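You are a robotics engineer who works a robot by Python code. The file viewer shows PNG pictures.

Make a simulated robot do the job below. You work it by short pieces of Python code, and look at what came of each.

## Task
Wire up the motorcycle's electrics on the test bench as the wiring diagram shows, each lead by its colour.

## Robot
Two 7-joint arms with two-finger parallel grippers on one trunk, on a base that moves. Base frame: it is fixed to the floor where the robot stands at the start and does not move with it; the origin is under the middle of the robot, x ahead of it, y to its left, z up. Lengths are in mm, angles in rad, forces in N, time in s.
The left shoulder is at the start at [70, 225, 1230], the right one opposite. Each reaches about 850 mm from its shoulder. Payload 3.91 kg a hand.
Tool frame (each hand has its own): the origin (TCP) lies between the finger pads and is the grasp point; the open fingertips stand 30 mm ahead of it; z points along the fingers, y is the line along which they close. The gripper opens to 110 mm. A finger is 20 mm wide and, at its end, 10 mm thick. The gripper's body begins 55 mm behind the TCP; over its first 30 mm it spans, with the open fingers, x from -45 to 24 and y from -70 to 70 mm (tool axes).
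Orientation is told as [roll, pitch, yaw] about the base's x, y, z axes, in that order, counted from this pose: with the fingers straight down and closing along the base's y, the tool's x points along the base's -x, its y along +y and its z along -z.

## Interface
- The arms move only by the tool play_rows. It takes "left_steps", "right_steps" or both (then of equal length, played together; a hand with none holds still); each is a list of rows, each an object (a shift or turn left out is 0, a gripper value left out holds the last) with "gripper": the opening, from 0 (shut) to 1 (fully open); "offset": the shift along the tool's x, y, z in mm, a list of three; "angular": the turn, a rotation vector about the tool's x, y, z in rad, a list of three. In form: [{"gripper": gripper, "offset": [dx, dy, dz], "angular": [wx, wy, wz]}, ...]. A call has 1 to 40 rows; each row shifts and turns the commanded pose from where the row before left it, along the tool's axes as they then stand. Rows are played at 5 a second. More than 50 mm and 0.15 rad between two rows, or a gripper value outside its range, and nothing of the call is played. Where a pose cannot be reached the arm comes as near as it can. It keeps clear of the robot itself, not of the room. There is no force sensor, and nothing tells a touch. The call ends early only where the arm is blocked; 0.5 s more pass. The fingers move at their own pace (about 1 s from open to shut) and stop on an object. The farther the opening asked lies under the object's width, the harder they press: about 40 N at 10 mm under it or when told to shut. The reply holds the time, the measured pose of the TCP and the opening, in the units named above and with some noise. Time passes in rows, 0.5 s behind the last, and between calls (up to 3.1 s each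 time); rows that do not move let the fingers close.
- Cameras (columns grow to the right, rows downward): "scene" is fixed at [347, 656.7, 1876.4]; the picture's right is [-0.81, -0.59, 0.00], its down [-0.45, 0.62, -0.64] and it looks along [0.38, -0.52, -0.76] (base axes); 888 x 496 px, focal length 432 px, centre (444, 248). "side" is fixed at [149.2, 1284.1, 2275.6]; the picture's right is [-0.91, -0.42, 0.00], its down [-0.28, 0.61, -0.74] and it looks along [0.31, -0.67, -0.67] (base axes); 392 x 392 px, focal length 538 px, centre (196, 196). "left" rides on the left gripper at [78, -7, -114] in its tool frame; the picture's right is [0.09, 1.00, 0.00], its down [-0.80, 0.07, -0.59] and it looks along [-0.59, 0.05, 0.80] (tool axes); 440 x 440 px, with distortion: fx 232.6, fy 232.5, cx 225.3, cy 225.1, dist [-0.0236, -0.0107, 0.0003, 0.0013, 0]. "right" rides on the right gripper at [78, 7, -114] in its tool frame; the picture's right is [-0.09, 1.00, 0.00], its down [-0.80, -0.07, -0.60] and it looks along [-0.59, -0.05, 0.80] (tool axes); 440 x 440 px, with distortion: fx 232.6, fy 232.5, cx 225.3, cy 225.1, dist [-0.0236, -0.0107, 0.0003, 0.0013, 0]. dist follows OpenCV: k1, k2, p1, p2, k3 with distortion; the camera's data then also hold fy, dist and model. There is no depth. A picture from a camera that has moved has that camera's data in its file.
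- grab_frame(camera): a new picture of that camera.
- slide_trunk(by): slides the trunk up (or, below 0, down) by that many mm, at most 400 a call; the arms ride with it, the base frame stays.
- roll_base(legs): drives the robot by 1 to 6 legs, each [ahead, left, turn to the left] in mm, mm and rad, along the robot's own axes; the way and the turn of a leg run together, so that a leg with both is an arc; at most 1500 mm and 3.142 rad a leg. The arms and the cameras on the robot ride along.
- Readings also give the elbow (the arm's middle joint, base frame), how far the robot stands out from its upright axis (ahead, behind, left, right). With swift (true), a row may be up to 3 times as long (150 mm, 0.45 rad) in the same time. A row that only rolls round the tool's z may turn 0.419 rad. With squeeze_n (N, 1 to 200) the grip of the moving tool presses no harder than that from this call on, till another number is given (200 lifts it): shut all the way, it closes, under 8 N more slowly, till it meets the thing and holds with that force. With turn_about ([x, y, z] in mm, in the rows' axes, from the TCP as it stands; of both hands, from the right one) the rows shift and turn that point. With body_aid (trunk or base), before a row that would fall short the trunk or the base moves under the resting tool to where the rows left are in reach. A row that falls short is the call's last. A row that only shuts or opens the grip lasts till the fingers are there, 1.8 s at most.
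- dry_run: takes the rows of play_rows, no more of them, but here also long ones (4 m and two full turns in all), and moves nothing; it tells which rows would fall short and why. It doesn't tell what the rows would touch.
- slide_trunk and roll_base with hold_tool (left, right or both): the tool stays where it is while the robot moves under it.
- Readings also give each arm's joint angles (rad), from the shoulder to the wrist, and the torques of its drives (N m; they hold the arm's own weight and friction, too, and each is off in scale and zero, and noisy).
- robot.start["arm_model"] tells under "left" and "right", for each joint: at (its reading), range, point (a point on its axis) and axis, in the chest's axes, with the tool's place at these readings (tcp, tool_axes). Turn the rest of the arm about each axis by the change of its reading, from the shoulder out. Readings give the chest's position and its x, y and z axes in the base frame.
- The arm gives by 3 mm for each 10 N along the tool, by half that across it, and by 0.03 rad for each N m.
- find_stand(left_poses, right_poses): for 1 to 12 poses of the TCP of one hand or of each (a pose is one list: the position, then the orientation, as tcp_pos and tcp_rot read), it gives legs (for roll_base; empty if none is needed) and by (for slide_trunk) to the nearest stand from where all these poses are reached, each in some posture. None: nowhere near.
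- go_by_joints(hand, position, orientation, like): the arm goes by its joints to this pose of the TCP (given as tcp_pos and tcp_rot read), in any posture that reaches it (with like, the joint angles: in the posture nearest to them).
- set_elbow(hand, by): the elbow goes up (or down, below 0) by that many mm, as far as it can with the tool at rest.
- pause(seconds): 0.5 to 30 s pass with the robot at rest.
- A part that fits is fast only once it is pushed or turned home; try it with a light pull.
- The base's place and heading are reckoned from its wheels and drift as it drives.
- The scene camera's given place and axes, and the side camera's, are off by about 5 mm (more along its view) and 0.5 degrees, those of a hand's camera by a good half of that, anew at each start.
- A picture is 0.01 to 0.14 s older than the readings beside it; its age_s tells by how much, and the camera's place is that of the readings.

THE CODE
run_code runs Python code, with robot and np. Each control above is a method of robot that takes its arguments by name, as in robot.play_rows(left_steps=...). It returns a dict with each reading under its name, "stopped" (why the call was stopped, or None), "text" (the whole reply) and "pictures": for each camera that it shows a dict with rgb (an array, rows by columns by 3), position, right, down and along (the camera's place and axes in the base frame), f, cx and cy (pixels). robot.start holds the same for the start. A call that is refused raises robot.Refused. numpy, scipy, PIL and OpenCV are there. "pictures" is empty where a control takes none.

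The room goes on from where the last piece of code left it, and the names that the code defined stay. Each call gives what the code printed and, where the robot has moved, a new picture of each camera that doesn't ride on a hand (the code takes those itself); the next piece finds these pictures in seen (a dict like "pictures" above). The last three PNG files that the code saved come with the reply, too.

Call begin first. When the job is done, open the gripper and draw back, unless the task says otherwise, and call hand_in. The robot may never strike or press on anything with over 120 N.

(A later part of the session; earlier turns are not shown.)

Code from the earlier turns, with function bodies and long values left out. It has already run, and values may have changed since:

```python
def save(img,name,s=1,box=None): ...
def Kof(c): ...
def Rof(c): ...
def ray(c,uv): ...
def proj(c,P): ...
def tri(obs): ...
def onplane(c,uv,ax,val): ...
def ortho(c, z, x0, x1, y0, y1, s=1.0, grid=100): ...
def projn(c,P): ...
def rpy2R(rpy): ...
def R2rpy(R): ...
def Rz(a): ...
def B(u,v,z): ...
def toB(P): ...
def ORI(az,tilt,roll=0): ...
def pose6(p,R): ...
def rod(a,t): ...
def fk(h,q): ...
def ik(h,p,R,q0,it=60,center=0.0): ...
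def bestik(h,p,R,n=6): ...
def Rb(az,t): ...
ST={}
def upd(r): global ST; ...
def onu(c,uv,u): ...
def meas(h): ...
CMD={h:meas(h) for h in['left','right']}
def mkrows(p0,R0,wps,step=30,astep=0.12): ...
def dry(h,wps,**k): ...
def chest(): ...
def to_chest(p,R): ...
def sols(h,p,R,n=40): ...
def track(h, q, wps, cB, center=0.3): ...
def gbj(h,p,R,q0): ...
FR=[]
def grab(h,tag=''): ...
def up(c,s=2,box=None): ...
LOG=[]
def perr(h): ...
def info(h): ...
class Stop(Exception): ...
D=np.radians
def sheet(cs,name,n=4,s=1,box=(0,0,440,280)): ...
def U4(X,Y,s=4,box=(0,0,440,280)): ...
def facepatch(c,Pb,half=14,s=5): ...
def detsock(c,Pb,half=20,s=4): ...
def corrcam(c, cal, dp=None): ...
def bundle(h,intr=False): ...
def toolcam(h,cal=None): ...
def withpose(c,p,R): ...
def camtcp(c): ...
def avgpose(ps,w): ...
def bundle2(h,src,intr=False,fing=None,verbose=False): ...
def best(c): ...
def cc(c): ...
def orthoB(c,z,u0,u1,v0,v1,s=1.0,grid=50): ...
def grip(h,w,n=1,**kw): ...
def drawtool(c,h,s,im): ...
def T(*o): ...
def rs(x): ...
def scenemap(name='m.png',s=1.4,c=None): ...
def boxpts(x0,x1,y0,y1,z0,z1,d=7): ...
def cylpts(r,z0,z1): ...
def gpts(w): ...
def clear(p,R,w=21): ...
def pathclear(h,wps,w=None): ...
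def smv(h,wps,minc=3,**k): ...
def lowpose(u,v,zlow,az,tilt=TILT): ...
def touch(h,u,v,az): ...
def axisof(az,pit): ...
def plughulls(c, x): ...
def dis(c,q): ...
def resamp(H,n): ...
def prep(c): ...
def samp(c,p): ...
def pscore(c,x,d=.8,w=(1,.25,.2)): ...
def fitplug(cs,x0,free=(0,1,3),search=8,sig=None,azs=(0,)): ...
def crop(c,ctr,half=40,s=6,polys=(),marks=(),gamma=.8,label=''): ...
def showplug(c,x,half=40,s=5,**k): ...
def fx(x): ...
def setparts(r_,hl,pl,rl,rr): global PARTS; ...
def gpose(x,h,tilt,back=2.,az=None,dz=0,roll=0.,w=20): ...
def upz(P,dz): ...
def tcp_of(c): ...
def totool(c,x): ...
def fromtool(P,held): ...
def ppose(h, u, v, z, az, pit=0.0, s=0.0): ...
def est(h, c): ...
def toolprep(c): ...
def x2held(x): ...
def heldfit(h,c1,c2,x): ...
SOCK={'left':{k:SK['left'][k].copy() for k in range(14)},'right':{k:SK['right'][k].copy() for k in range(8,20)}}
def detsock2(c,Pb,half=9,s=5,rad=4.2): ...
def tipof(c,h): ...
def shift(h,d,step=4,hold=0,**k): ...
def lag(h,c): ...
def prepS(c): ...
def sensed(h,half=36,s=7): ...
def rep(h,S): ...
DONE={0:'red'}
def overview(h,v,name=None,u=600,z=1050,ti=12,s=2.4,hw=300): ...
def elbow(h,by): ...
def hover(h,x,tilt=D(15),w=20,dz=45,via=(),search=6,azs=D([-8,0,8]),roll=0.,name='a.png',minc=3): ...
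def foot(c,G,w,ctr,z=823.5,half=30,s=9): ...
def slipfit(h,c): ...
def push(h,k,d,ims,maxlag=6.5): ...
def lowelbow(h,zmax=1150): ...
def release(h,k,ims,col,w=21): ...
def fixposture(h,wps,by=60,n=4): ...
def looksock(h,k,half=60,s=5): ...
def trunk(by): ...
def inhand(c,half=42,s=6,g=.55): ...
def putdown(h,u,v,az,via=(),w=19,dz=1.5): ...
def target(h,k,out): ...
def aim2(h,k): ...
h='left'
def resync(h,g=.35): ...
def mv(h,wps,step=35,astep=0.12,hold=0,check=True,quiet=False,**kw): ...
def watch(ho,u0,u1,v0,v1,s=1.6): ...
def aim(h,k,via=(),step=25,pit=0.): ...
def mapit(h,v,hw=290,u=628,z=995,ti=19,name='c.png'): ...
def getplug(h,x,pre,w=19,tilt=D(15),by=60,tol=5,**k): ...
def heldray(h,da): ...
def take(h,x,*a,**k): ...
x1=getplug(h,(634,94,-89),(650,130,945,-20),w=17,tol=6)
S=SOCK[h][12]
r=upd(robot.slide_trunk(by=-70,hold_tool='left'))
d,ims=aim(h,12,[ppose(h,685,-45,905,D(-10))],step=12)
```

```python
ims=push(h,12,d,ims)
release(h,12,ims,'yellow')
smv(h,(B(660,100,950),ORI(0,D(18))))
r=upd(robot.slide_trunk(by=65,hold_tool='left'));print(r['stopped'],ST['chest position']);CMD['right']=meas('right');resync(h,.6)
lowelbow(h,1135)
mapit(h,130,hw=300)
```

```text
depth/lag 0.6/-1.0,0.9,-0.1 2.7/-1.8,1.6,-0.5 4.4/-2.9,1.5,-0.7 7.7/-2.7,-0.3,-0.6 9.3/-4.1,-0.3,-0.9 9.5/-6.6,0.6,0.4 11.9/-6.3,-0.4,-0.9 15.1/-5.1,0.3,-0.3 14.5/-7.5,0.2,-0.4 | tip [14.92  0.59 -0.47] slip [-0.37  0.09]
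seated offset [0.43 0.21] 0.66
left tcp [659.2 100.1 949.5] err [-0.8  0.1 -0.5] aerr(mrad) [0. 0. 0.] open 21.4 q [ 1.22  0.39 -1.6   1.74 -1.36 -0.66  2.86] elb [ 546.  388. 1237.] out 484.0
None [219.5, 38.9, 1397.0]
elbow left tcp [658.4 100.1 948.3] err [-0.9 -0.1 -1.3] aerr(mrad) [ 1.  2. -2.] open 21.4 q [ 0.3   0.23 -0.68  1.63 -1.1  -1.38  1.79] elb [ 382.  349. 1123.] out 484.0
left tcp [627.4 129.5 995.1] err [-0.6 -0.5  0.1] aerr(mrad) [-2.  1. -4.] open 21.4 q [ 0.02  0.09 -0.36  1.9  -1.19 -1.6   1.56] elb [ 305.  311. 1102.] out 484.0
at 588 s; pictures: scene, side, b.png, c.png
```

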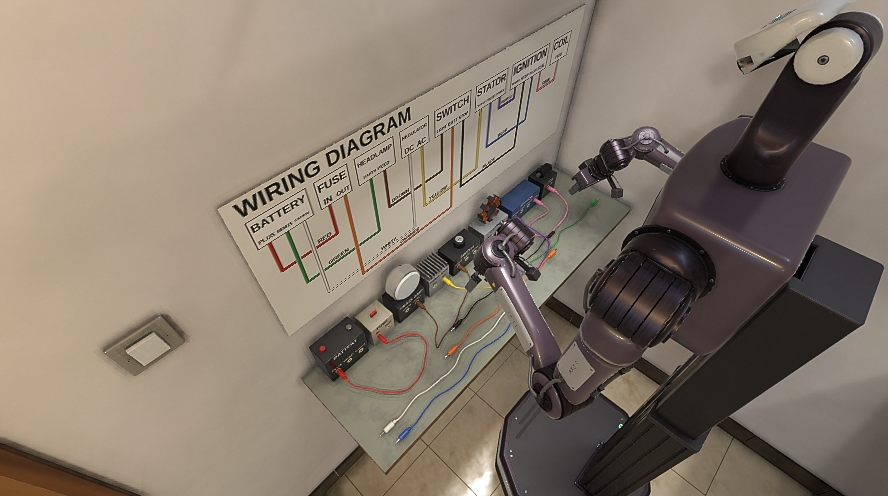

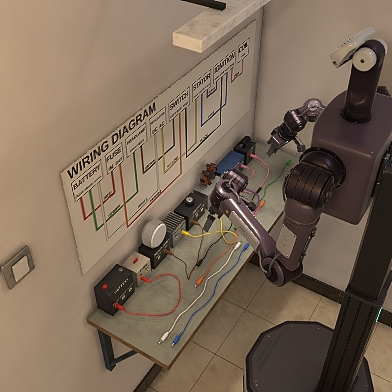

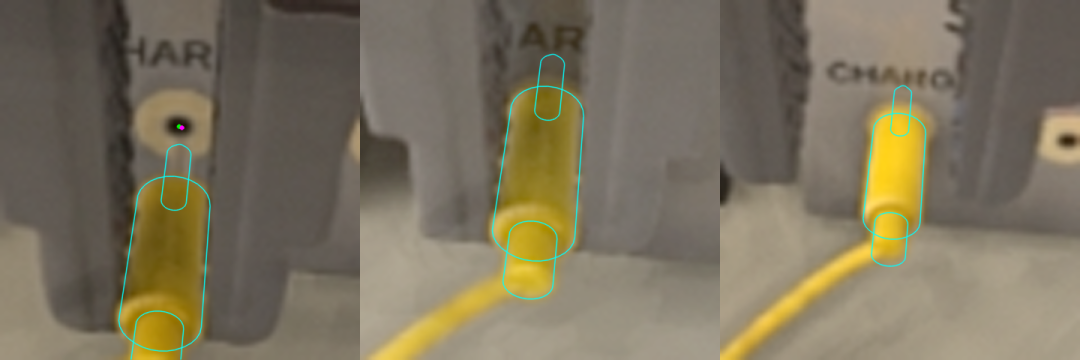

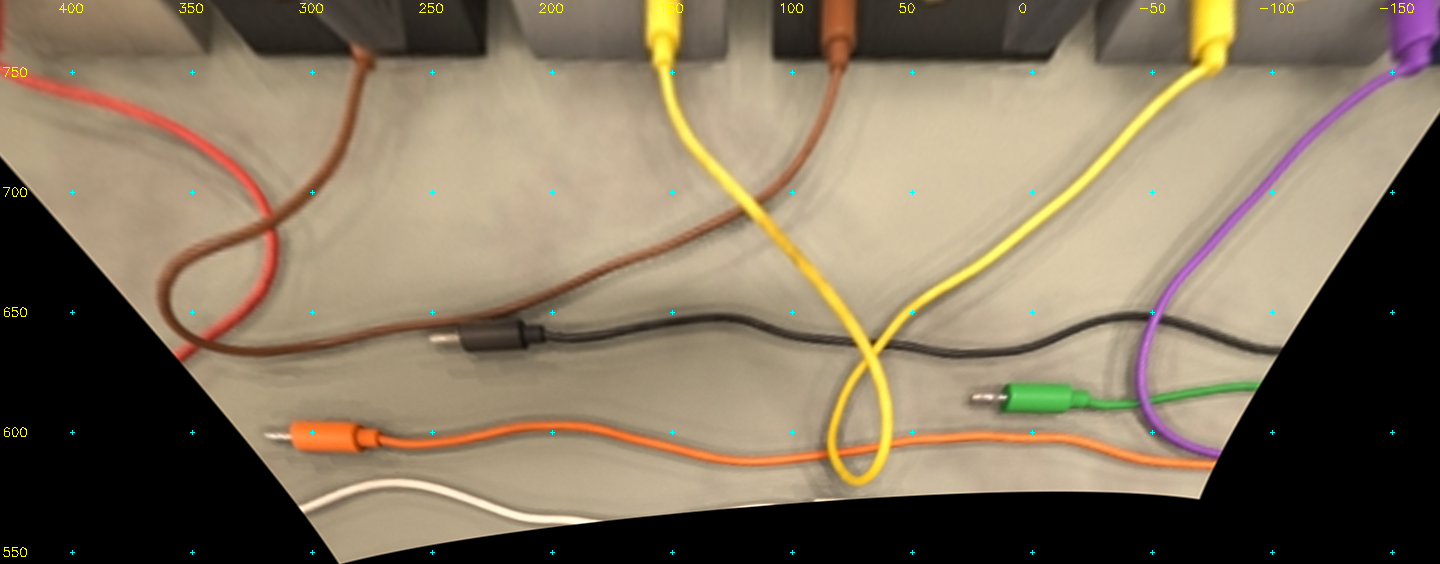

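```python
x1=getplug(h,(598,293,90),(630,280,945,20),w=18,tilt=D(17),by=-40,tol=6,name=None)
take(h,x1,D(17),w=18)
smv(h,[ppose(h,597,340,875,D(88)),ppose(h,592,590,885,D(85))],step=12)
```

```text
clear at grasp (103.0, 'head')
left tcp [597.  283.8 895.1] err [-1.   0.2 -0. ] aerr(mrad) [4. 1. 0.] open 18.4 q [-0.09  0.28 -0.29  1.73 -0.49 -1.66  2.38] elb [ 276.  367. 1109.] out 483.0
[598.7 292.1 825.6 az 88.9 pit 0.0] 0.67
down [598.4 293.4 825.6 az 88.9 pit 0.0] ez 0.6 low 822.3 press 4.3
Traceback (most recent call last):
  File "code86", line 2, in <module>
    take(h,x1,D(17),w=18)
    ~~~~^^^^^^^^^^^^^^^^^
  File "code79", line 8, in take
    with contextlib.redirect_stdout(f): _take(h,x,*a,**k)
                                        ~~~~~^^^^^^^^^^^^
  File "code52", line 21, in take
    save(crop(c0,(225,190),50,7),'a.png');raise Stop('finger stands on something')
                                          ^^^^^^^^^^^^^^^^^^^^^^^^^^^^^^^^^^^^^^^^
Stop: finger stands on something
at 597 s; pictures: scene, side, a.png
```

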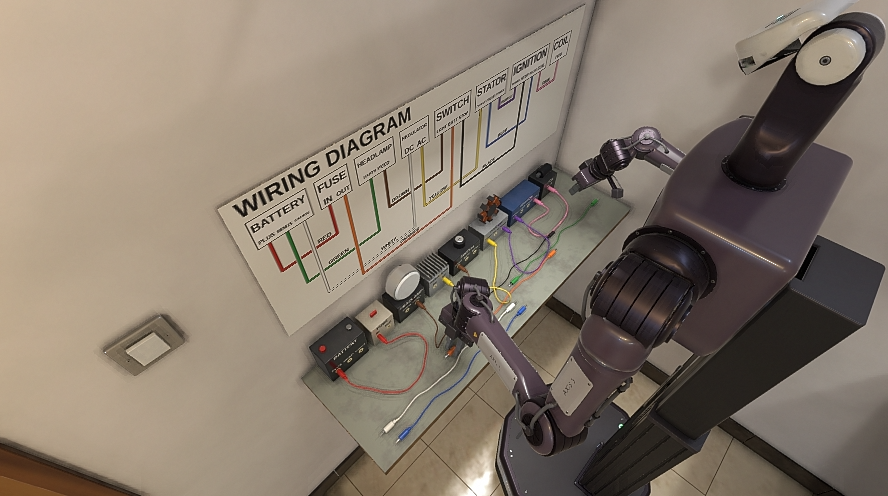

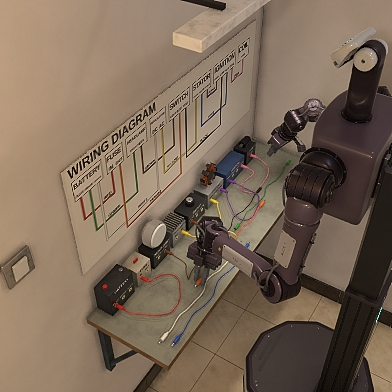

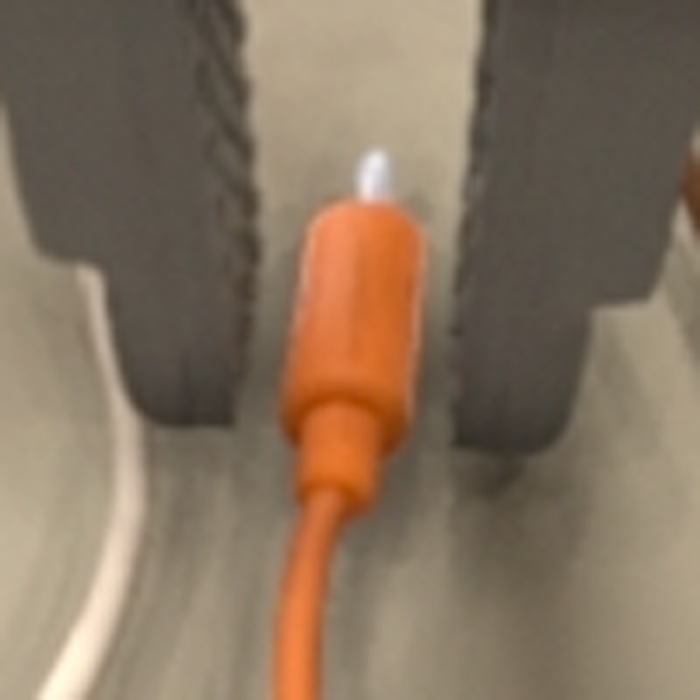

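```python
shift(h,[0,0,20],step=10)
take(h,x1,D(17),w=17,nudge=-4)
smv(h,[ppose(h,600,340,875,D(88)),ppose(h,592,590,885,D(85))],step=12)
```

```text
down [602.3 292.1 825.6 az 88.3 pit 0.0] ez -0.8 low 819.9 press 0.8
opening 10.4
held [-3.3   0.49 27.98] [-95.69   0.01  29.05] moved [-0.13  0.47] 0.57 z 825.5
held [-3.11  0.41 27.64]
left tcp [590.6 579.4 910.5] err [-0.9  0.3 -0. ] aerr(mrad) [0. 1. 2.] open 10.4 q [-0.13  0.39  0.48  1.52 -0.84 -1.37  1.89] elb [ 265.  417. 1129.] out 482.0
at 610 s; pictures: scene, side, t.png
```

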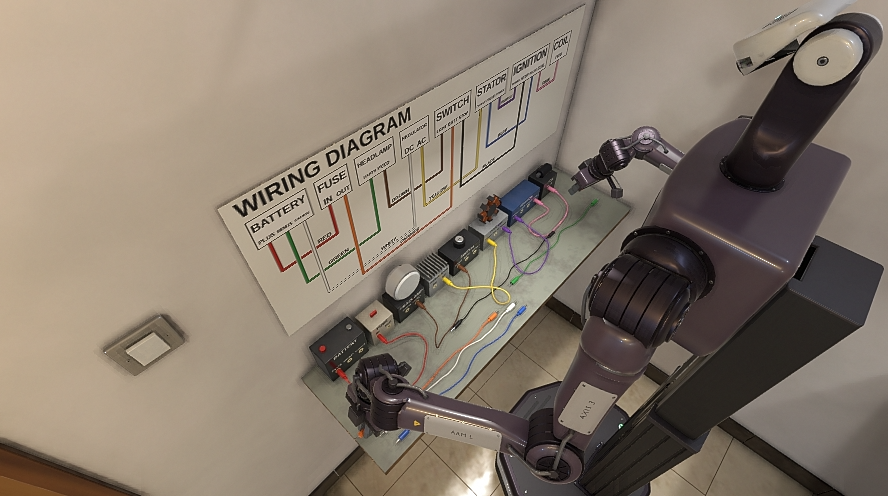

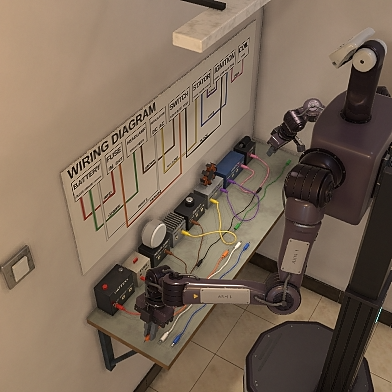

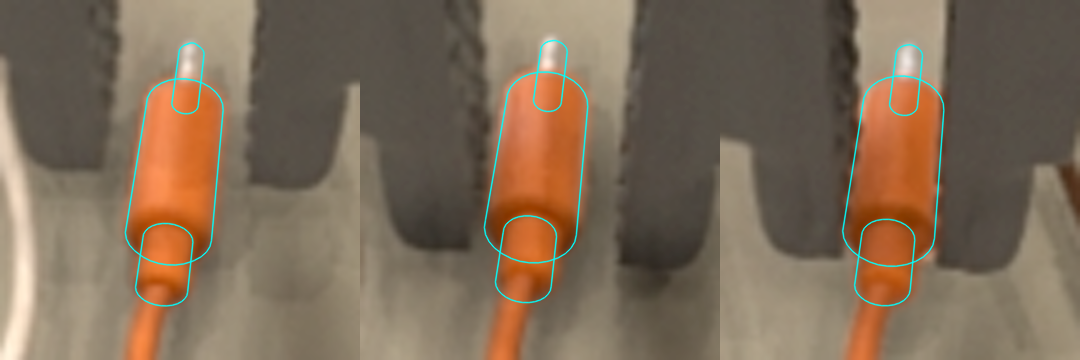

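```python
via=[ppose(h,615,540,940,D(70)),ppose(h,660,430,960,D(35)),ppose(h,695,368,915,D(3))]
d,ims=aim(h,4,via,step=20)
ims=push(h,4,d,ims)
release(h,4,ims,'orange')
lowelbow(h,1140)
mapit(h,260,hw=300,u=615,z=1000,ti=17)
```

```text
seat clearance (1.7, 'lamp')
left tcp [713.4 364.8 882. ] err [1.2 0.2 0.9] aerr(mrad) [ 1. -4. -2.] open 10.4 q [ 0.07  0.41 -0.06  1.44 -0.8  -1.03  0.89] elb [ 323.  410. 1127.] out 483.0
tip [749.68 365.07 855.87] {4: ([0.2, -0.9], 0.99), 5: ([-0.2, -0.8], 0.99)}
slip [-0.59 -0.03]
tip [755.36 364.97 854.62] {4: ([0.1, 0.2], 0.99), 5: ([0.1, 0.3], 0.99)}
rest [5.81 0.12 1.09]
tip [755.26 364.81 855.06] {4: ([0.3, 0.5], 0.99), 5: ([0.4, 0.6], 0.99)}
rest [5.91 0.49 1.01]
tip [754.29 365.76 856.66] {4: ([0.8, -0.3], 0.99), 5: ([0.4, -0.2], 0.99)}
rest [ 6.88  0.01 -1.42]
depth/lag 0.6/0.3,-0.0,0.7 3.2/-0.1,0.1,0.6 5.5/-0.9,0.0,0.3 7.1/-2.3,-0.4,1.0 8.0/-4.2,0.1,1.5 11.7/-3.5,0.1,0.8 11.7/-5.5,0.1,0.9 12.5/-6.6,0.4,1.5 | tip [13.07  1.22  0.87] slip [-0.54  0.07]
seated offset [0.16 1.64] 0.64
left tcp [ 615.4  259.4 1000.3] err [ 0.4 -0.6  0.3] aerr(mrad) [ 4. -1. -1.] open 21.4 q [-0.18 -0.11  0.18  2.07 -1.16 -1.59  0.95] elb [ 244.  262. 1104.] out 483.0
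at 630 s; pictures: scene, side, b.png, c.png
```

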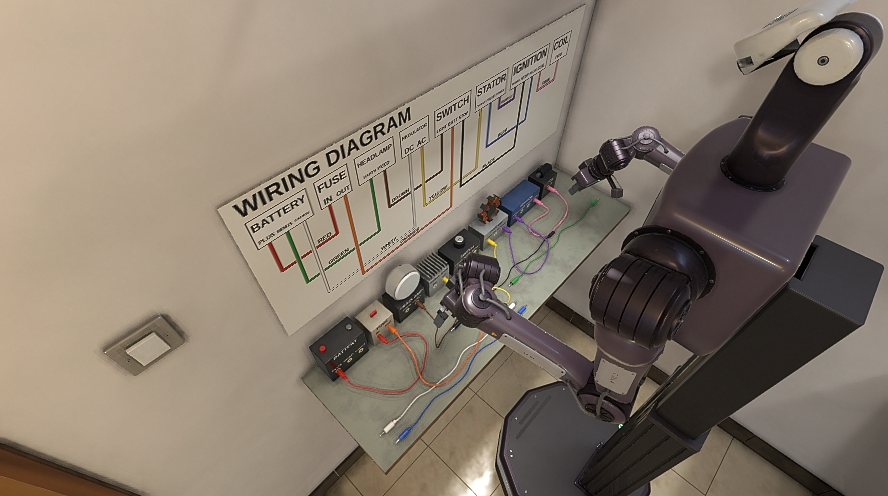

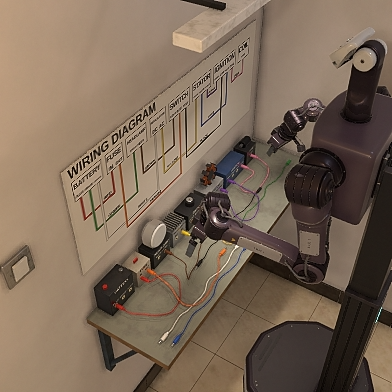

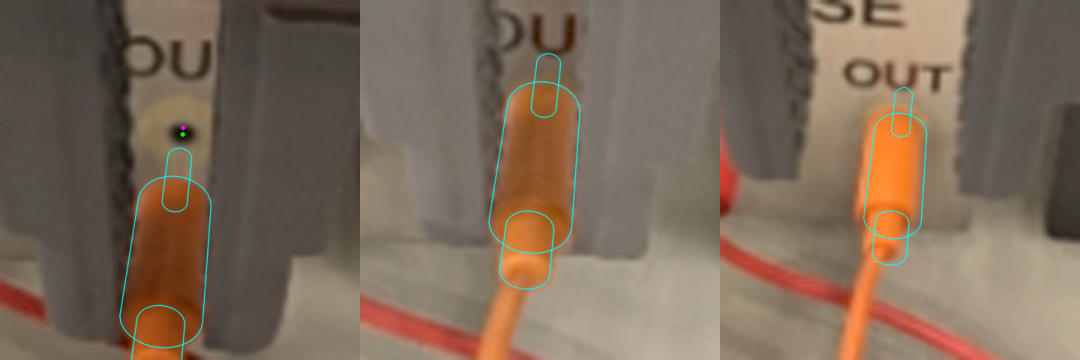

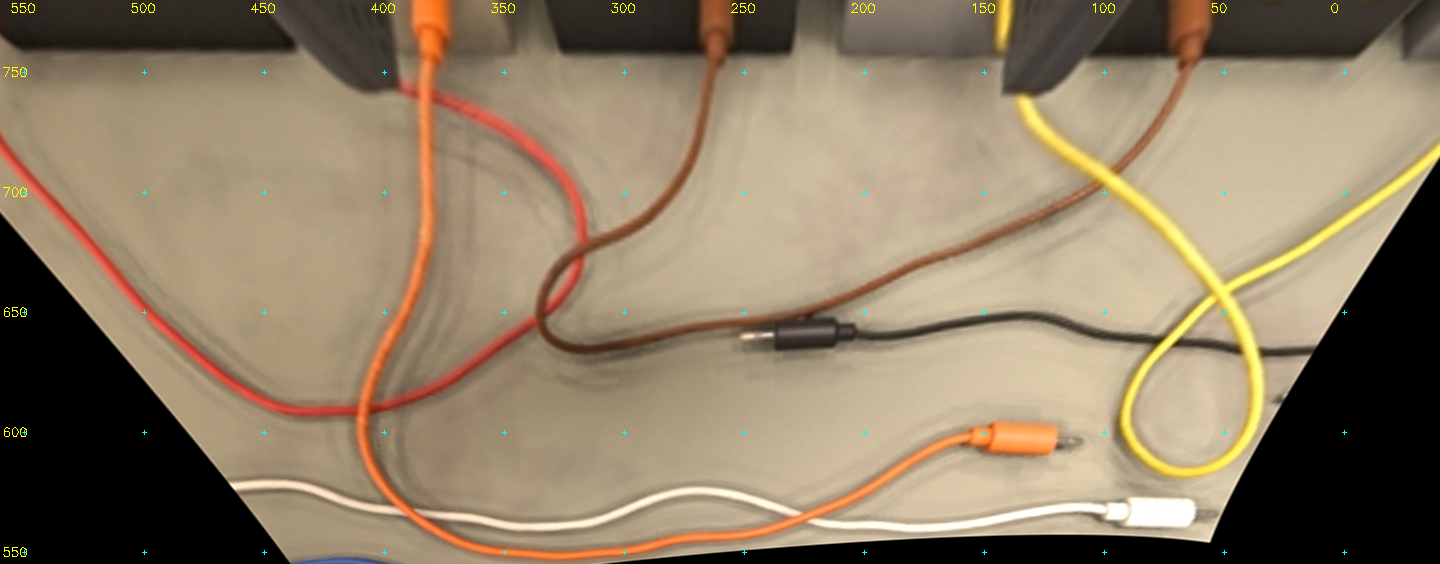

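```python
smv(h,(B(640,230,950),ORI(0,D(15))),quiet=True);elbow(h,40)
x1=getplug(h,(597,134,-93),(625,170,950,-25),w=19,tol=6,name=None)
take(h,x1,w=19)
via=[ppose(h,605,140,915,D(-85)),ppose(h,660,90,935,D(-40)),ppose(h,700,50,900,D(0))]
d,ims=aim(h,10,via,step=15)
ims=push(h,10,d,ims)
release(h,10,ims,'orange')
smv(h,(B(650,150,960),ORI(0,D(18))),quiet=True);lowelbow(h,1140)
mapit(h,260,hw=300,u=612,z=1000,ti=16)
```

```text
elbow left tcp [641.6 232.4 948. ] err [ 1.1  1.8 -1.5] aerr(mrad) [1. 1. 3.] open 109.5 q [ 0.18  0.49 -0.44  1.79 -1.38 -1.16  1.9 ] elb [ 348.  427. 1141.] out 483.0
clear at grasp (100.6, 'reg')
left tcp [597.1 143.  894. ] err [-0.3  0.5 -1.1] aerr(mrad) [-2. -3. -2.] open 18.6 q [ 0.6   0.61 -1.13  1.6  -1.15 -0.54  0.56] elb [ 434.  448. 1192.] out 483.0
[597.8 134.9 825.6 az -93.0 pit 0.0] 0.65
down [597.8 134.7 825.6 az -93.2 pit 0.0] ez 0.6 low 820.8 press 2.7
opening 10.2
held [-3.54  0.41 27.64] [-96.57  -0.01  25.96] moved [ 0.01 -0.98] 0.63 z 825.7
held [-3.13  0.35 26.91]
seat clearance (4.1, 'sw')
left tcp [713.4  48.6 880.5] err [1.9 0.4 0.4] aerr(mrad) [-2.  3. -4.] open 10.2 q [ 0.66  0.13 -1.09  1.11 -0.88 -1.02  1.84] elb [ 473.  311. 1170.] out 484.0
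tip [748.41  48.72 854.99] {10: ([0.5, 0.5], 0.99), 11: ([0.6, 0.4], 0.99)}
slip [-0.04  0.08]
tip [751.64  48.28 856.16] {10: ([0.4, 0.9], 0.99), 11: ([0.3, 0.7], 0.99)}
rest [ 7.82  0.69 -0.34]
depth/lag 0.3/-1.4,-0.5,-0.2 3.6/-1.0,-0.3,0.6 6.4/-1.2,0.3,0.2 8.3/-2.3,-0.6,0.2 8.6/-4.9,-0.2,0.3 14.0/-2.6,0.1,-0.3 14.0/-4.5,0.1,-0.3 13.6/-6.9,-0.5,0.2 | tip [13.68  0.26  1.08] slip [-0.04  0.16]
seated offset [-0.45  0.18] 0.66
elbow left tcp [650.4 148.9 960.3] err [ 0.4 -1.1  0.4] aerr(mrad) [-1.  1.  0.] open 21.4 q [ 0.23  0.29 -0.53  1.74 -1.3  -1.36  1.87] elb [ 363.  370. 1121.] out 484.0
left tcp [ 611.5  261.1 1000.4] err [-0.5  1.1  0.4] aerr(mrad) [-3.  1.  0.] open 21.4 q [-0.28 -0.04  0.07  2.13 -0.64 -1.57  0.58] elb [ 214.  282. 1107.] out 483.0
at 664 s; pictures: scene, side, t.png, b.png, c.png
```

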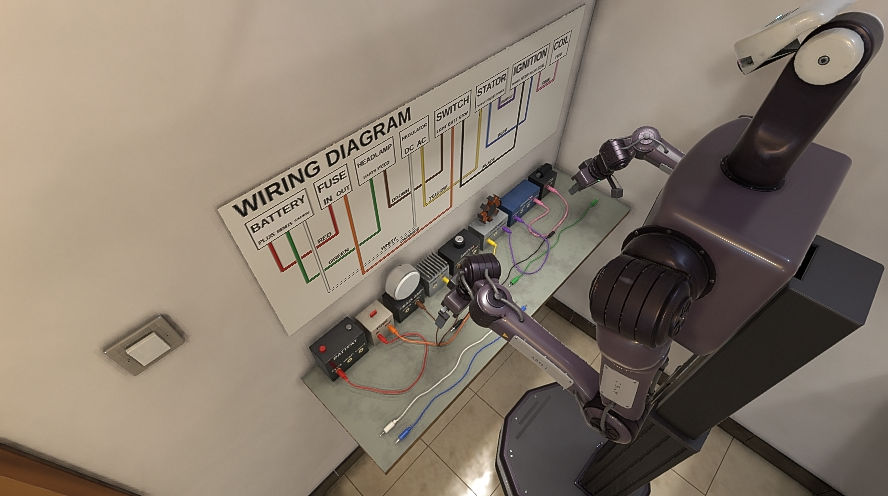

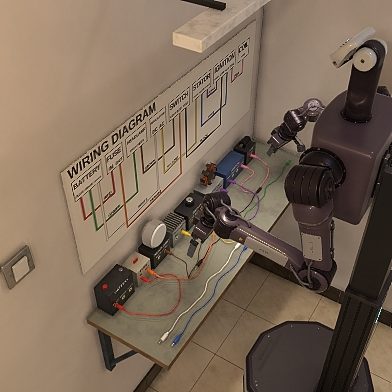

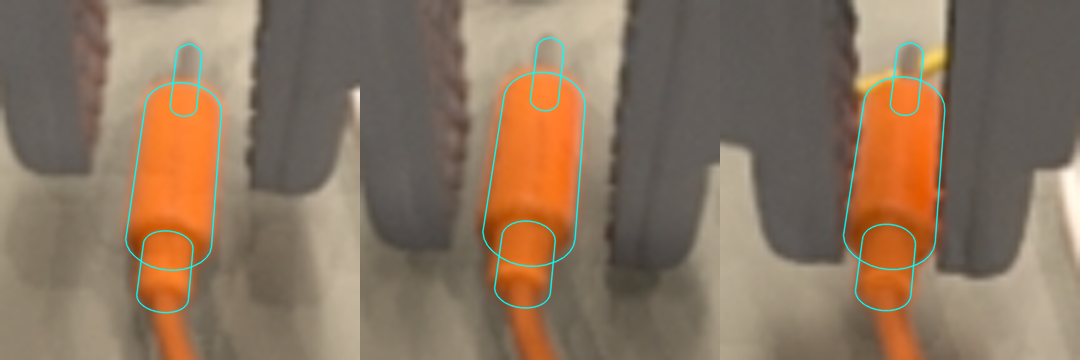

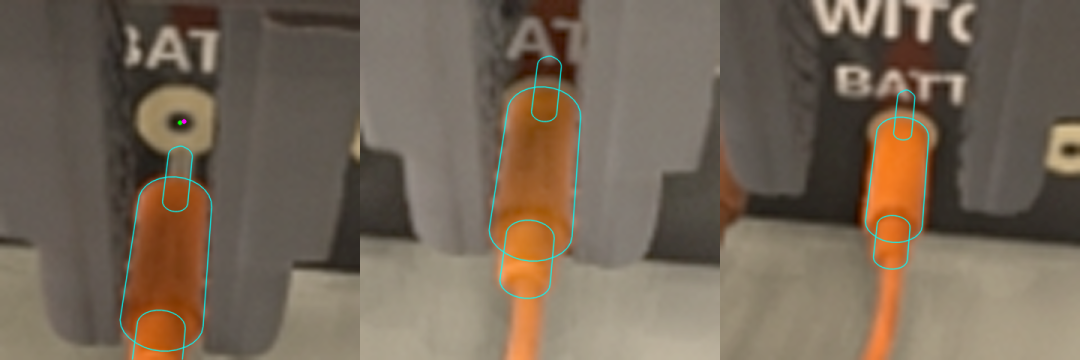

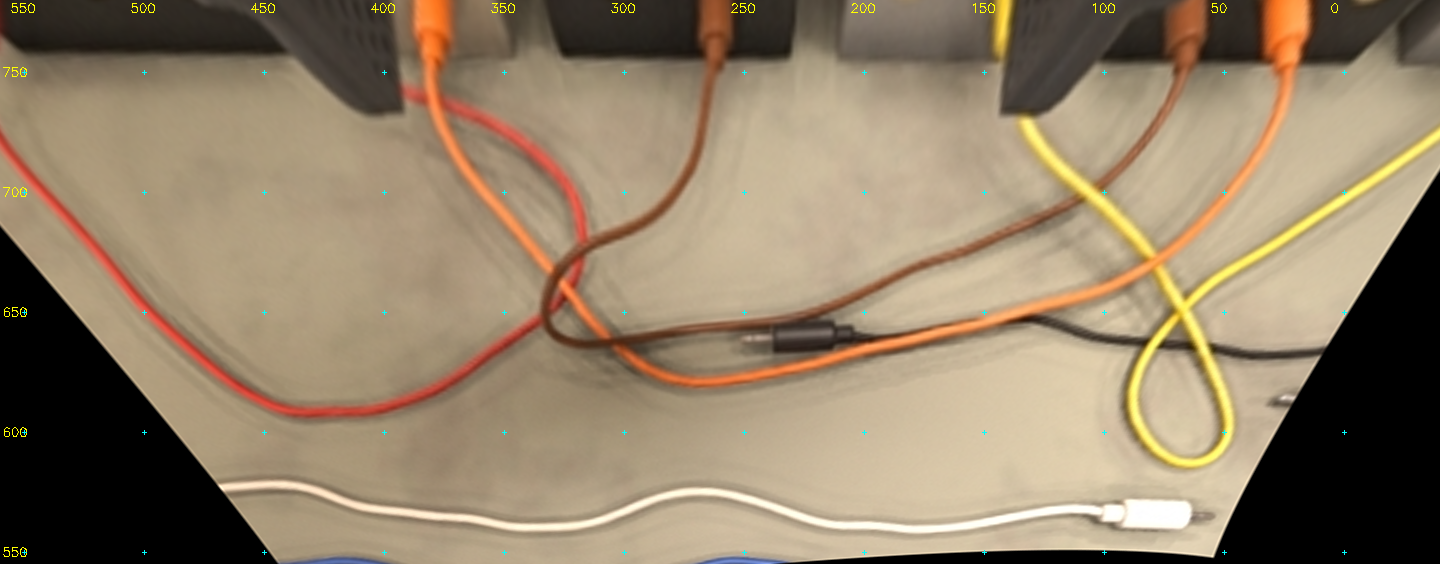

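```python
grip(h,19)
smv(h,(B(630,420,950),ORI(D(10),D(15))),quiet=True)
x1=getplug(h,(576,540,89),(600,510,940,40),by=-40,tol=6,name='a.png')
take(h,x1,w=19)
via=[ppose(h,585,600,885,D(85)),ppose(h,640,540,930,D(50)),ppose(h,690,470,920,D(8))]
d,ims=aim(h,2,via,step=18)
ims=push(h,2,d,ims)
release(h,2,ims,'white')
lowelbow(h,1140)
mapit(h,260,hw=300,u=612,z=1000,ti=16)
```

```text
clear at grasp (127.0, 'bat')
left tcp [575.7 531.6 895.7] err [-0.1  0.1  0.6] aerr(mrad) [-1.  0.  2.] open 19.0 q [-0.21  0.17  0.37  1.67  0.11 -1.45  1.12] elb [ 239.  349. 1108.] out 483.0
[576.3 539.2 825.6 az 88.1 pit 0.0] 0.55
down [576.1 538.4 825.6 az 88.0 pit 0.0] ez -0.1 low 820.3 press 1.7
opening 10.5
held [-2.33  0.43 27.32] [-96.55   0.01  26.04] moved [-0.1  -0.63] 0.53 z 825.5
held [-2.6   0.41 27.8 ]
seat clearance (4.6, 'bat')
left tcp [713.3 461.3 882.2] err [-0.6  0.1  0.3] aerr(mrad) [ 2. -6. -4.] open 10.5 q [ 0.11  0.19  0.41  1.33 -0.66 -1.18  0.24] elb [ 330.  357. 1111.] out 483.0
tip [749.54 461.85 855.88] {2: ([0.4, -0.2], 0.99)}
slip [0.09 0.11]
tip [755.61 461.8  855.6 ] {2: ([-0.1, 0.1], 0.99)}
rest [ 6.08 -0.28  0.23]
depth/lag 1.1/-0.3,-0.6,-0.5 3.3/-1.1,0.0,-1.9 6.1/-1.3,-0.0,-0.5 6.9/-3.6,0.1,-1.3 9.0/-4.4,0.1,-0.9 13.2/-3.2,0.6,-1.9 13.3/-5.1,0.3,-1.1 13.3/-7.0,0.2,-0.8 | tip [13.38  1.21 -1.23] slip [-0.08  0.15]
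seated offset [0.29 0.62] 0.61
left tcp [610.4 259.5 999.7] err [-1.6 -0.5 -0.3] aerr(mrad) [-1. -4. -1.] open 21.4 q [-0.27 -0.04  0.08  2.12 -0.72 -1.56  0.64] elb [ 218.  281. 1111.] out 484.0
at 697 s; pictures: scene, side, t.png, b.png, c.png
```

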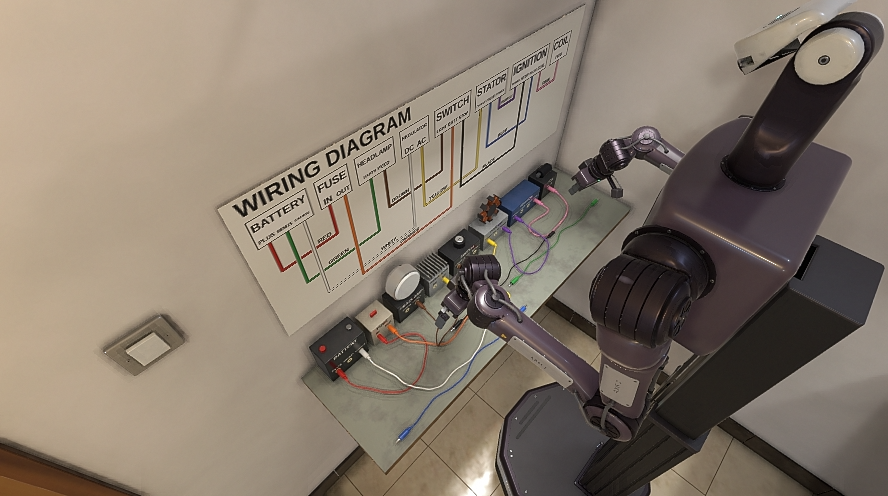

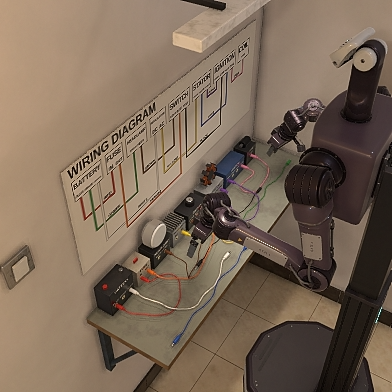

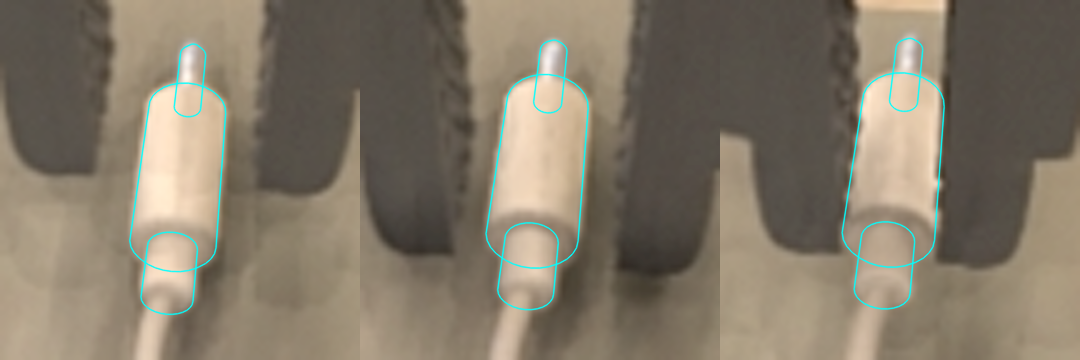

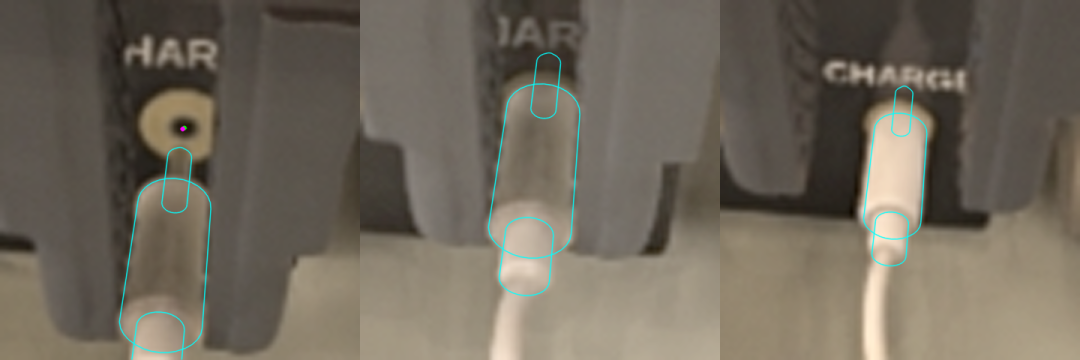

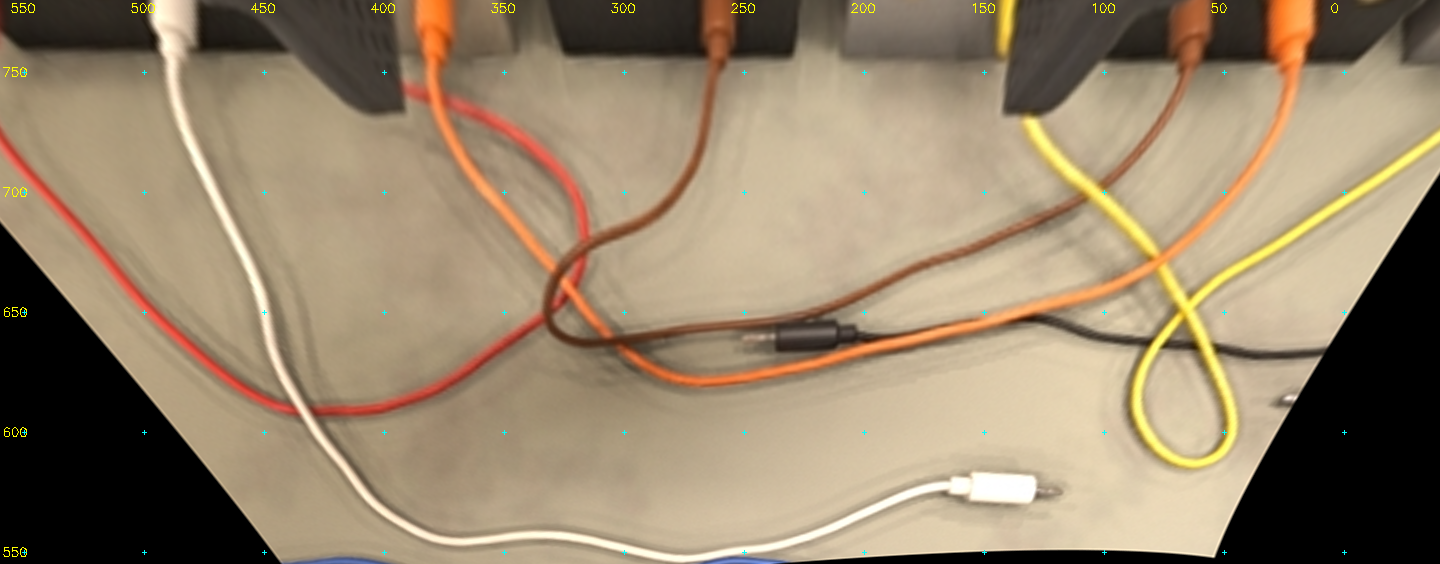

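```python
smv(h,(B(640,230,950),ORI(0,D(15))),quiet=True);elbow(h,40)
x1=getplug(h,(577,142,-94),(615,175,950,-25),w=19,tilt=D(17),tol=6,name=None)
take(h,x1,D(17),w=19)
via=[ppose(h,590,145,900,D(-85)),ppose(h,655,165,925,D(-40)),ppose(h,700,187,900,D(0))]
d,ims=aim(h,7,via,step=15)
ims=push(h,7,d,ims)
release(h,7,ims,'white')
smv(h,(B(650,330,960),ORI(0,D(18))),quiet=True);lowelbow(h,1140)
smv(h,(B(560,520,1000),ORI(0,D(35))))
```

```text
elbow left tcp [639.8 230.9 948.9] err [-0.4  0.7 -0.9] aerr(mrad) [-3. -0. -1.] open 109.9 q [ 0.2   0.51 -0.48  1.79 -1.38 -1.14  1.93] elb [ 353.  430. 1144.] out 483.0
clear at grasp (119.6, 'reg')
left tcp [577.9 151.3 895.5] err [ 0.3 -0.   0.4] aerr(mrad) [-1. -3. -3.] open 18.5 q [ 0.47  0.65 -1.02  1.67 -1.15 -0.56  0.48] elb [ 405.  459. 1181.] out 483.0
[577.9 141.8 825.6 az -93.4 pit 0.0] 0.57
down [578.3 142.2 825.6 az -93.0 pit 0.0] ez -0.3 low 819.6 press 0.9
opening 10.5
held [-2.64  0.49 27.82] [-95.61   0.03  29.3 ] moved [ 0.13 -0.19] 0.55 z 825.1
held [-2.56  0.41 27.69]
seat clearance (3.0, 'reg')
left tcp [711.6 186.  881.8] err [-0.1 -0.8  0.9] aerr(mrad) [-0. -4. -1.] open 10.5 q [ 0.46  0.47 -0.87  1.42 -0.83 -0.99  1.63] elb [ 416.  414. 1159.] out 483.0
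tip [747.99 186.92 855.7 ] {7: ([0.3, 0.4], 0.99)}
slip [-0.01  0.15]
tip [754.41 187.55 855.18] {7: ([0.3, 0.1], 0.99)}
rest [ 5.8  -0.09  0.13]
depth/lag 0.8/-1.1,0.1,-0.1 2.7/-2.1,0.2,0.2 6.4/-1.5,0.1,0.7 7.7/-3.1,0.1,-0.5 8.7/-5.0,0.0,-0.3 13.0/-3.9,0.0,1.0 14.3/-4.5,0.1,0.2 14.3/-6.5,0.1,0.3 14.5/-8.2,-0.1,1.0 | tip [14.6   0.49  0.29] slip [-0.1   0.21]
seated offset [0.66 0.7 ] 0.6
elbow left tcp [651.3 329.  960.8] err [ 1.  -0.9  0.9] aerr(mrad) [-3.  1. -1.] open 21.6 q [-0.06  0.34  0.1   1.83 -1.3  -1.21  1.32] elb [ 284.  394. 1121.] out 484.0
left tcp [559.9 521.6 999.6] err [-0.1  1.6 -0.4] aerr(mrad) [-2. -2. -1.] open 21.6 q [-0.67  0.45  0.73  2.   -1.   -0.53  0.85] elb [ 131.  434. 1184.] out 482.0
at 730 s; pictures: scene, side, t.png, b.png
```

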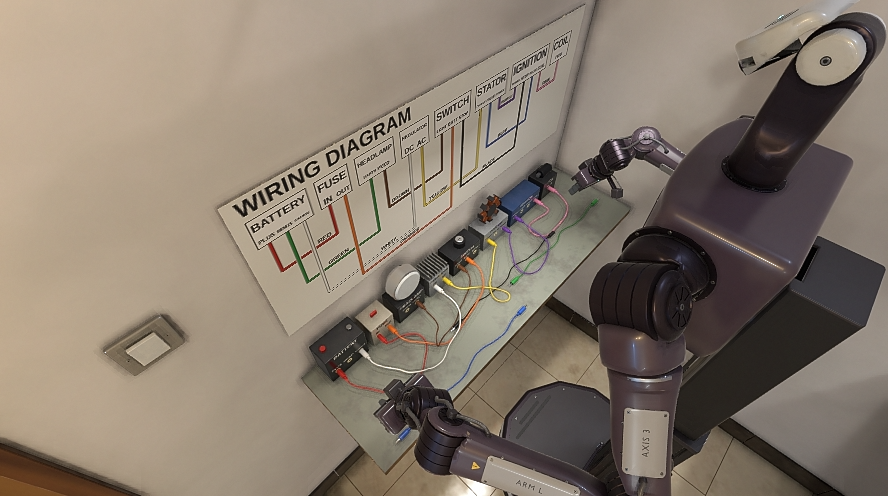

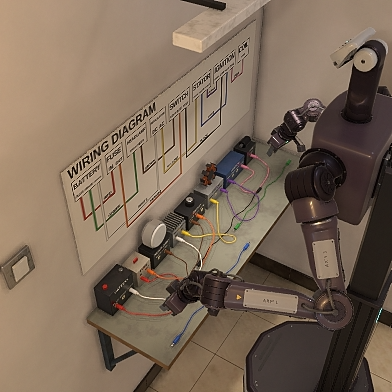

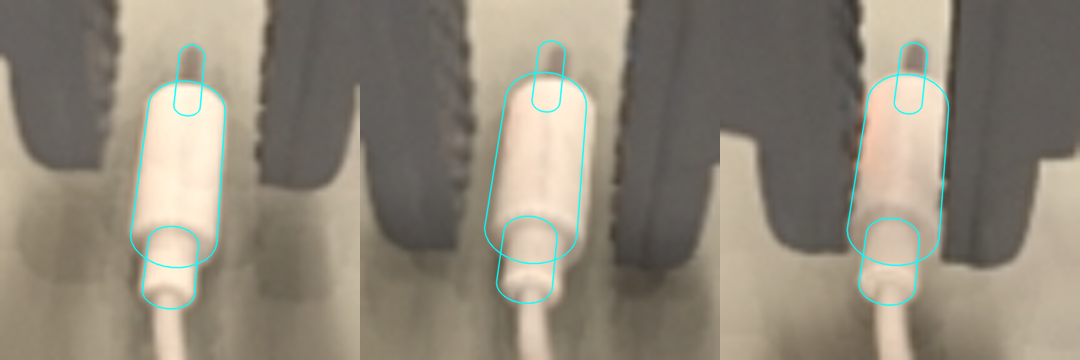

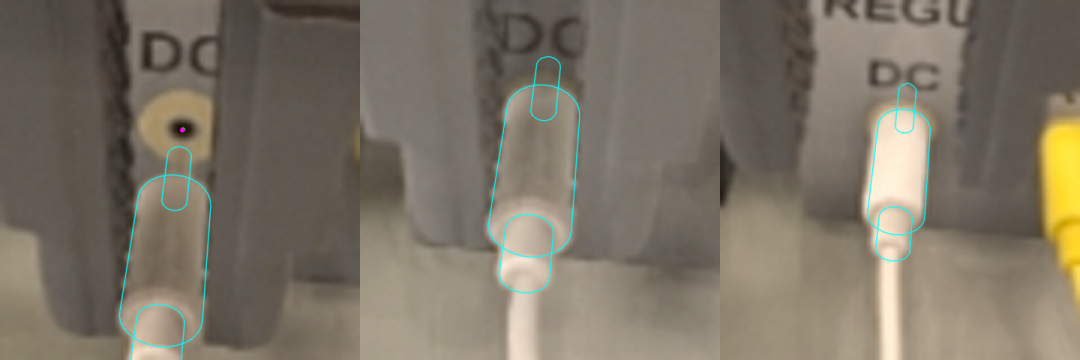

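```python
scenemap('m.png',1.4)
print(DONE)
```

```text
{0: 'red', 3: 'red', 19: 'pink', 18: 'pink', 15: 'purple', 14: 'purple', 6: 'brown', 9: 'brown', 8: 'yellow', 12: 'yellow', 4: 'orange', 10: 'orange', 2: 'white', 7: 'white'}
at 730 s; pictures: m.png
```

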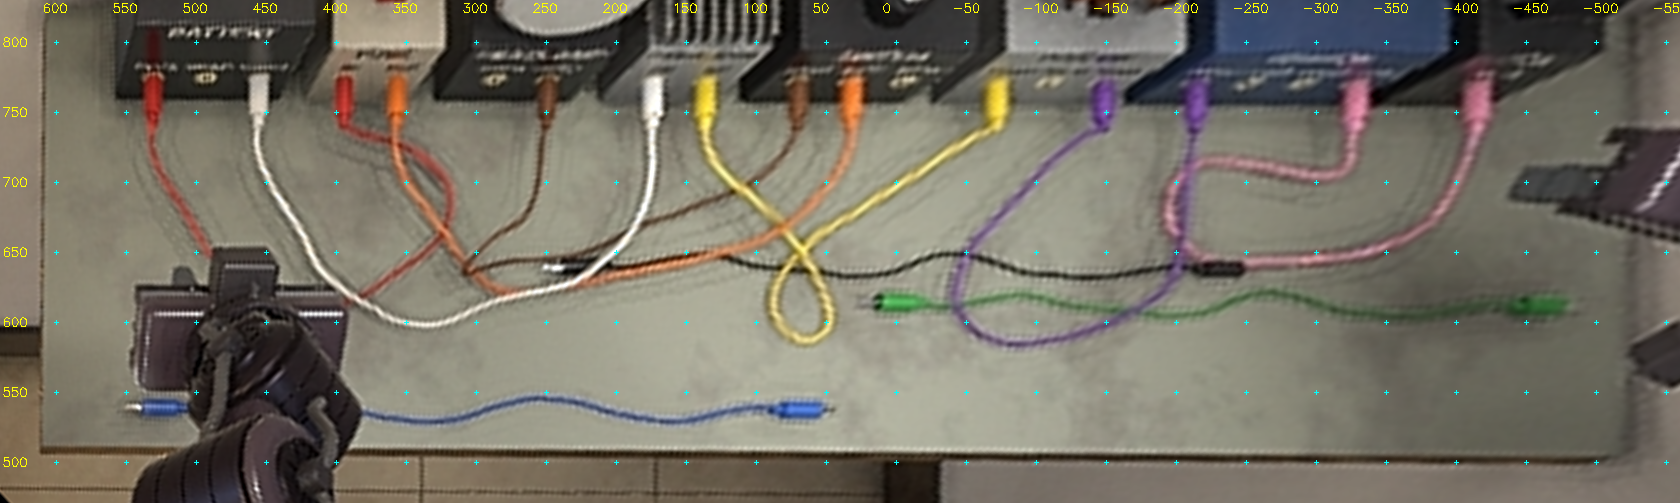

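```python
h='right'
smv(h,(B(640,-150,960),ORI(0,D(18))),quiet=True);lowelbow(h,1135)
x1=getplug(h,(614,-2,90),(630,-40,950,15),w=18,tol=7)
```

```text
clear at grasp (85.0, 'stat')
Traceback (most recent call last):
  File "code40", line 9, in hover
    smv(h,list(via)+[upz(G,90),upz(G,dz)],hold=1,minc=minc)
    ~~~^^^^^^^^^^^^^^^^^^^^^^^^^^^^^^^^^^^^^^^^^^^^^^^^^^^^
  File "code24", line 21, in smv
    return mv(h,wps,**k)
  File "code74", line 6, in mv
    r=_mv(h,wps,step,astep,hold,check,quiet,**kw)
  File "code48", line 13, in mv
    if 'would fall short' in d: raise Stop(d)
                                ^^^^^^^^^^^^^
Stop: right hand would fall short: row 2, 3, 4, 5 (row 2: the arm would meet the robot's body; short by 2.0 mm and 0.087 rad; another posture of the arm reaches the last pose; with body_aid the robot looks for a place from which the rows are in reach)
at 736 s; pictures: scene, side
```

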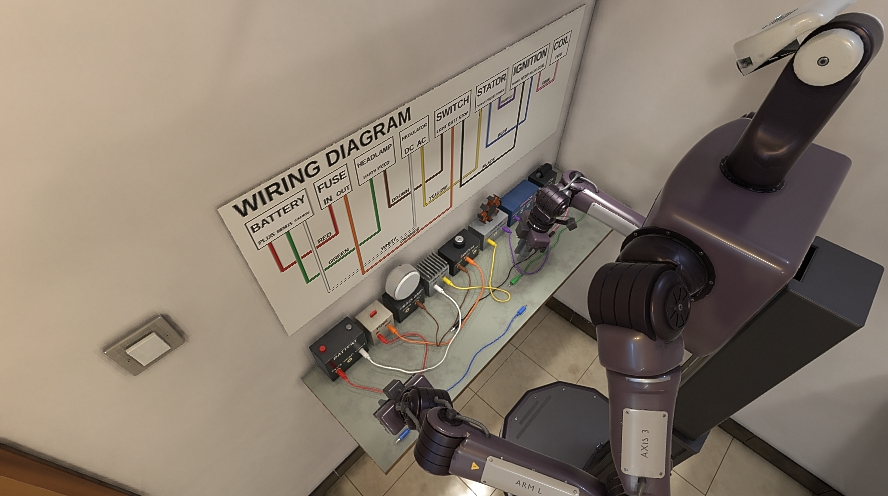

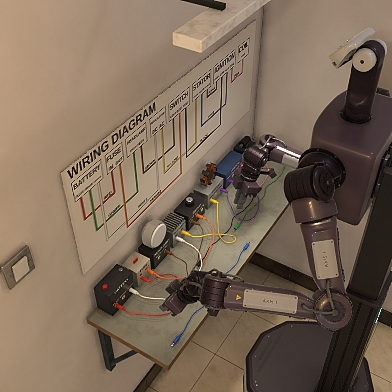

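```python
def _mv(h,wps,step=35,astep=0.12,hold=0,check=True,quiet=False,**kw):
    if isinstance(wps,tuple):wps=[wps]
    rows,poses=mkrows(*CMD[h],wps,step,astep)
    for i in range(hold): rows.append(dict(offset=[0,0,0]));poses.append(poses[-1])
    n=5 if (h=='right' and check) else 40
    for i in range(0,len(rows),n):
        ch=rows[i:i+n]
        if check:
            for t_ in range(3):
                d=robot.dry_run(**{h+'_steps':rows[i:i+n+3][:40]})['text']
                if 'would fall short' not in d: break
                if t_==2 or 'another posture' not in d or (h=='right' and toB(ST['right_elbow'])[1]<-320): raise Stop(d)
                upd(robot.set_elbow(hand=h,by=60));print('elbow up',toB(ST[h+'_elbow']).round())
        r=upd(robot.play_rows(**{h+'_steps':ch},**kw));LOG.append(r['text'])
        CMD[h]=poses[min(i+n,len(rows))-1]
        if r['stopped']:
            print('STOPPED',r['text']);CMD[h]=meas(h);raise Stop(r['stopped'])
        if h=='right' and check and toB(ST['right_elbow'])[1]<-365:
            upd(robot.set_elbow(hand='right',by=-60));print('guard',toB(ST['right_elbow']).round(),ST['stands out'][3])
    if not quiet:print(info(h))
    return r
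x1=hover(h,[614,-2,0,D(90),0],w=18)
```

```text
clear at grasp (85.0, 'stat')
elbow up [ 238. -111. 1109.]
elbow up [ 234. -111. 1109.]
Traceback (most recent call last):
  File "code40", line 9, in hover
    smv(h,list(via)+[upz(G,90),upz(G,dz)],hold=1,minc=minc)
    ~~~^^^^^^^^^^^^^^^^^^^^^^^^^^^^^^^^^^^^^^^^^^^^^^^^^^^^
  File "code24", line 21, in smv
    return mv(h,wps,**k)
  File "code74", line 6, in mv
    r=_mv(h,wps,step,astep,hold,check,quiet,**kw)
  File "code94", line 12, in _mv
    if t_==2 or 'another posture' not in d or (h=='right' and toB(ST['right_elbow'])[1]<-320): raise Stop(d)
                                                                                               ^^^^^^^^^^^^^
Stop: right hand would fall short: row 2, 3, 4, 5, 6 (row 2: the arm would meet the robot's body; short by 3.0 mm and 0.122 rad; another posture of the arm reaches the last pose; with body_aid the robot looks for a place from which the rows are in reach)
at 739 s; pictures: scene, side
```

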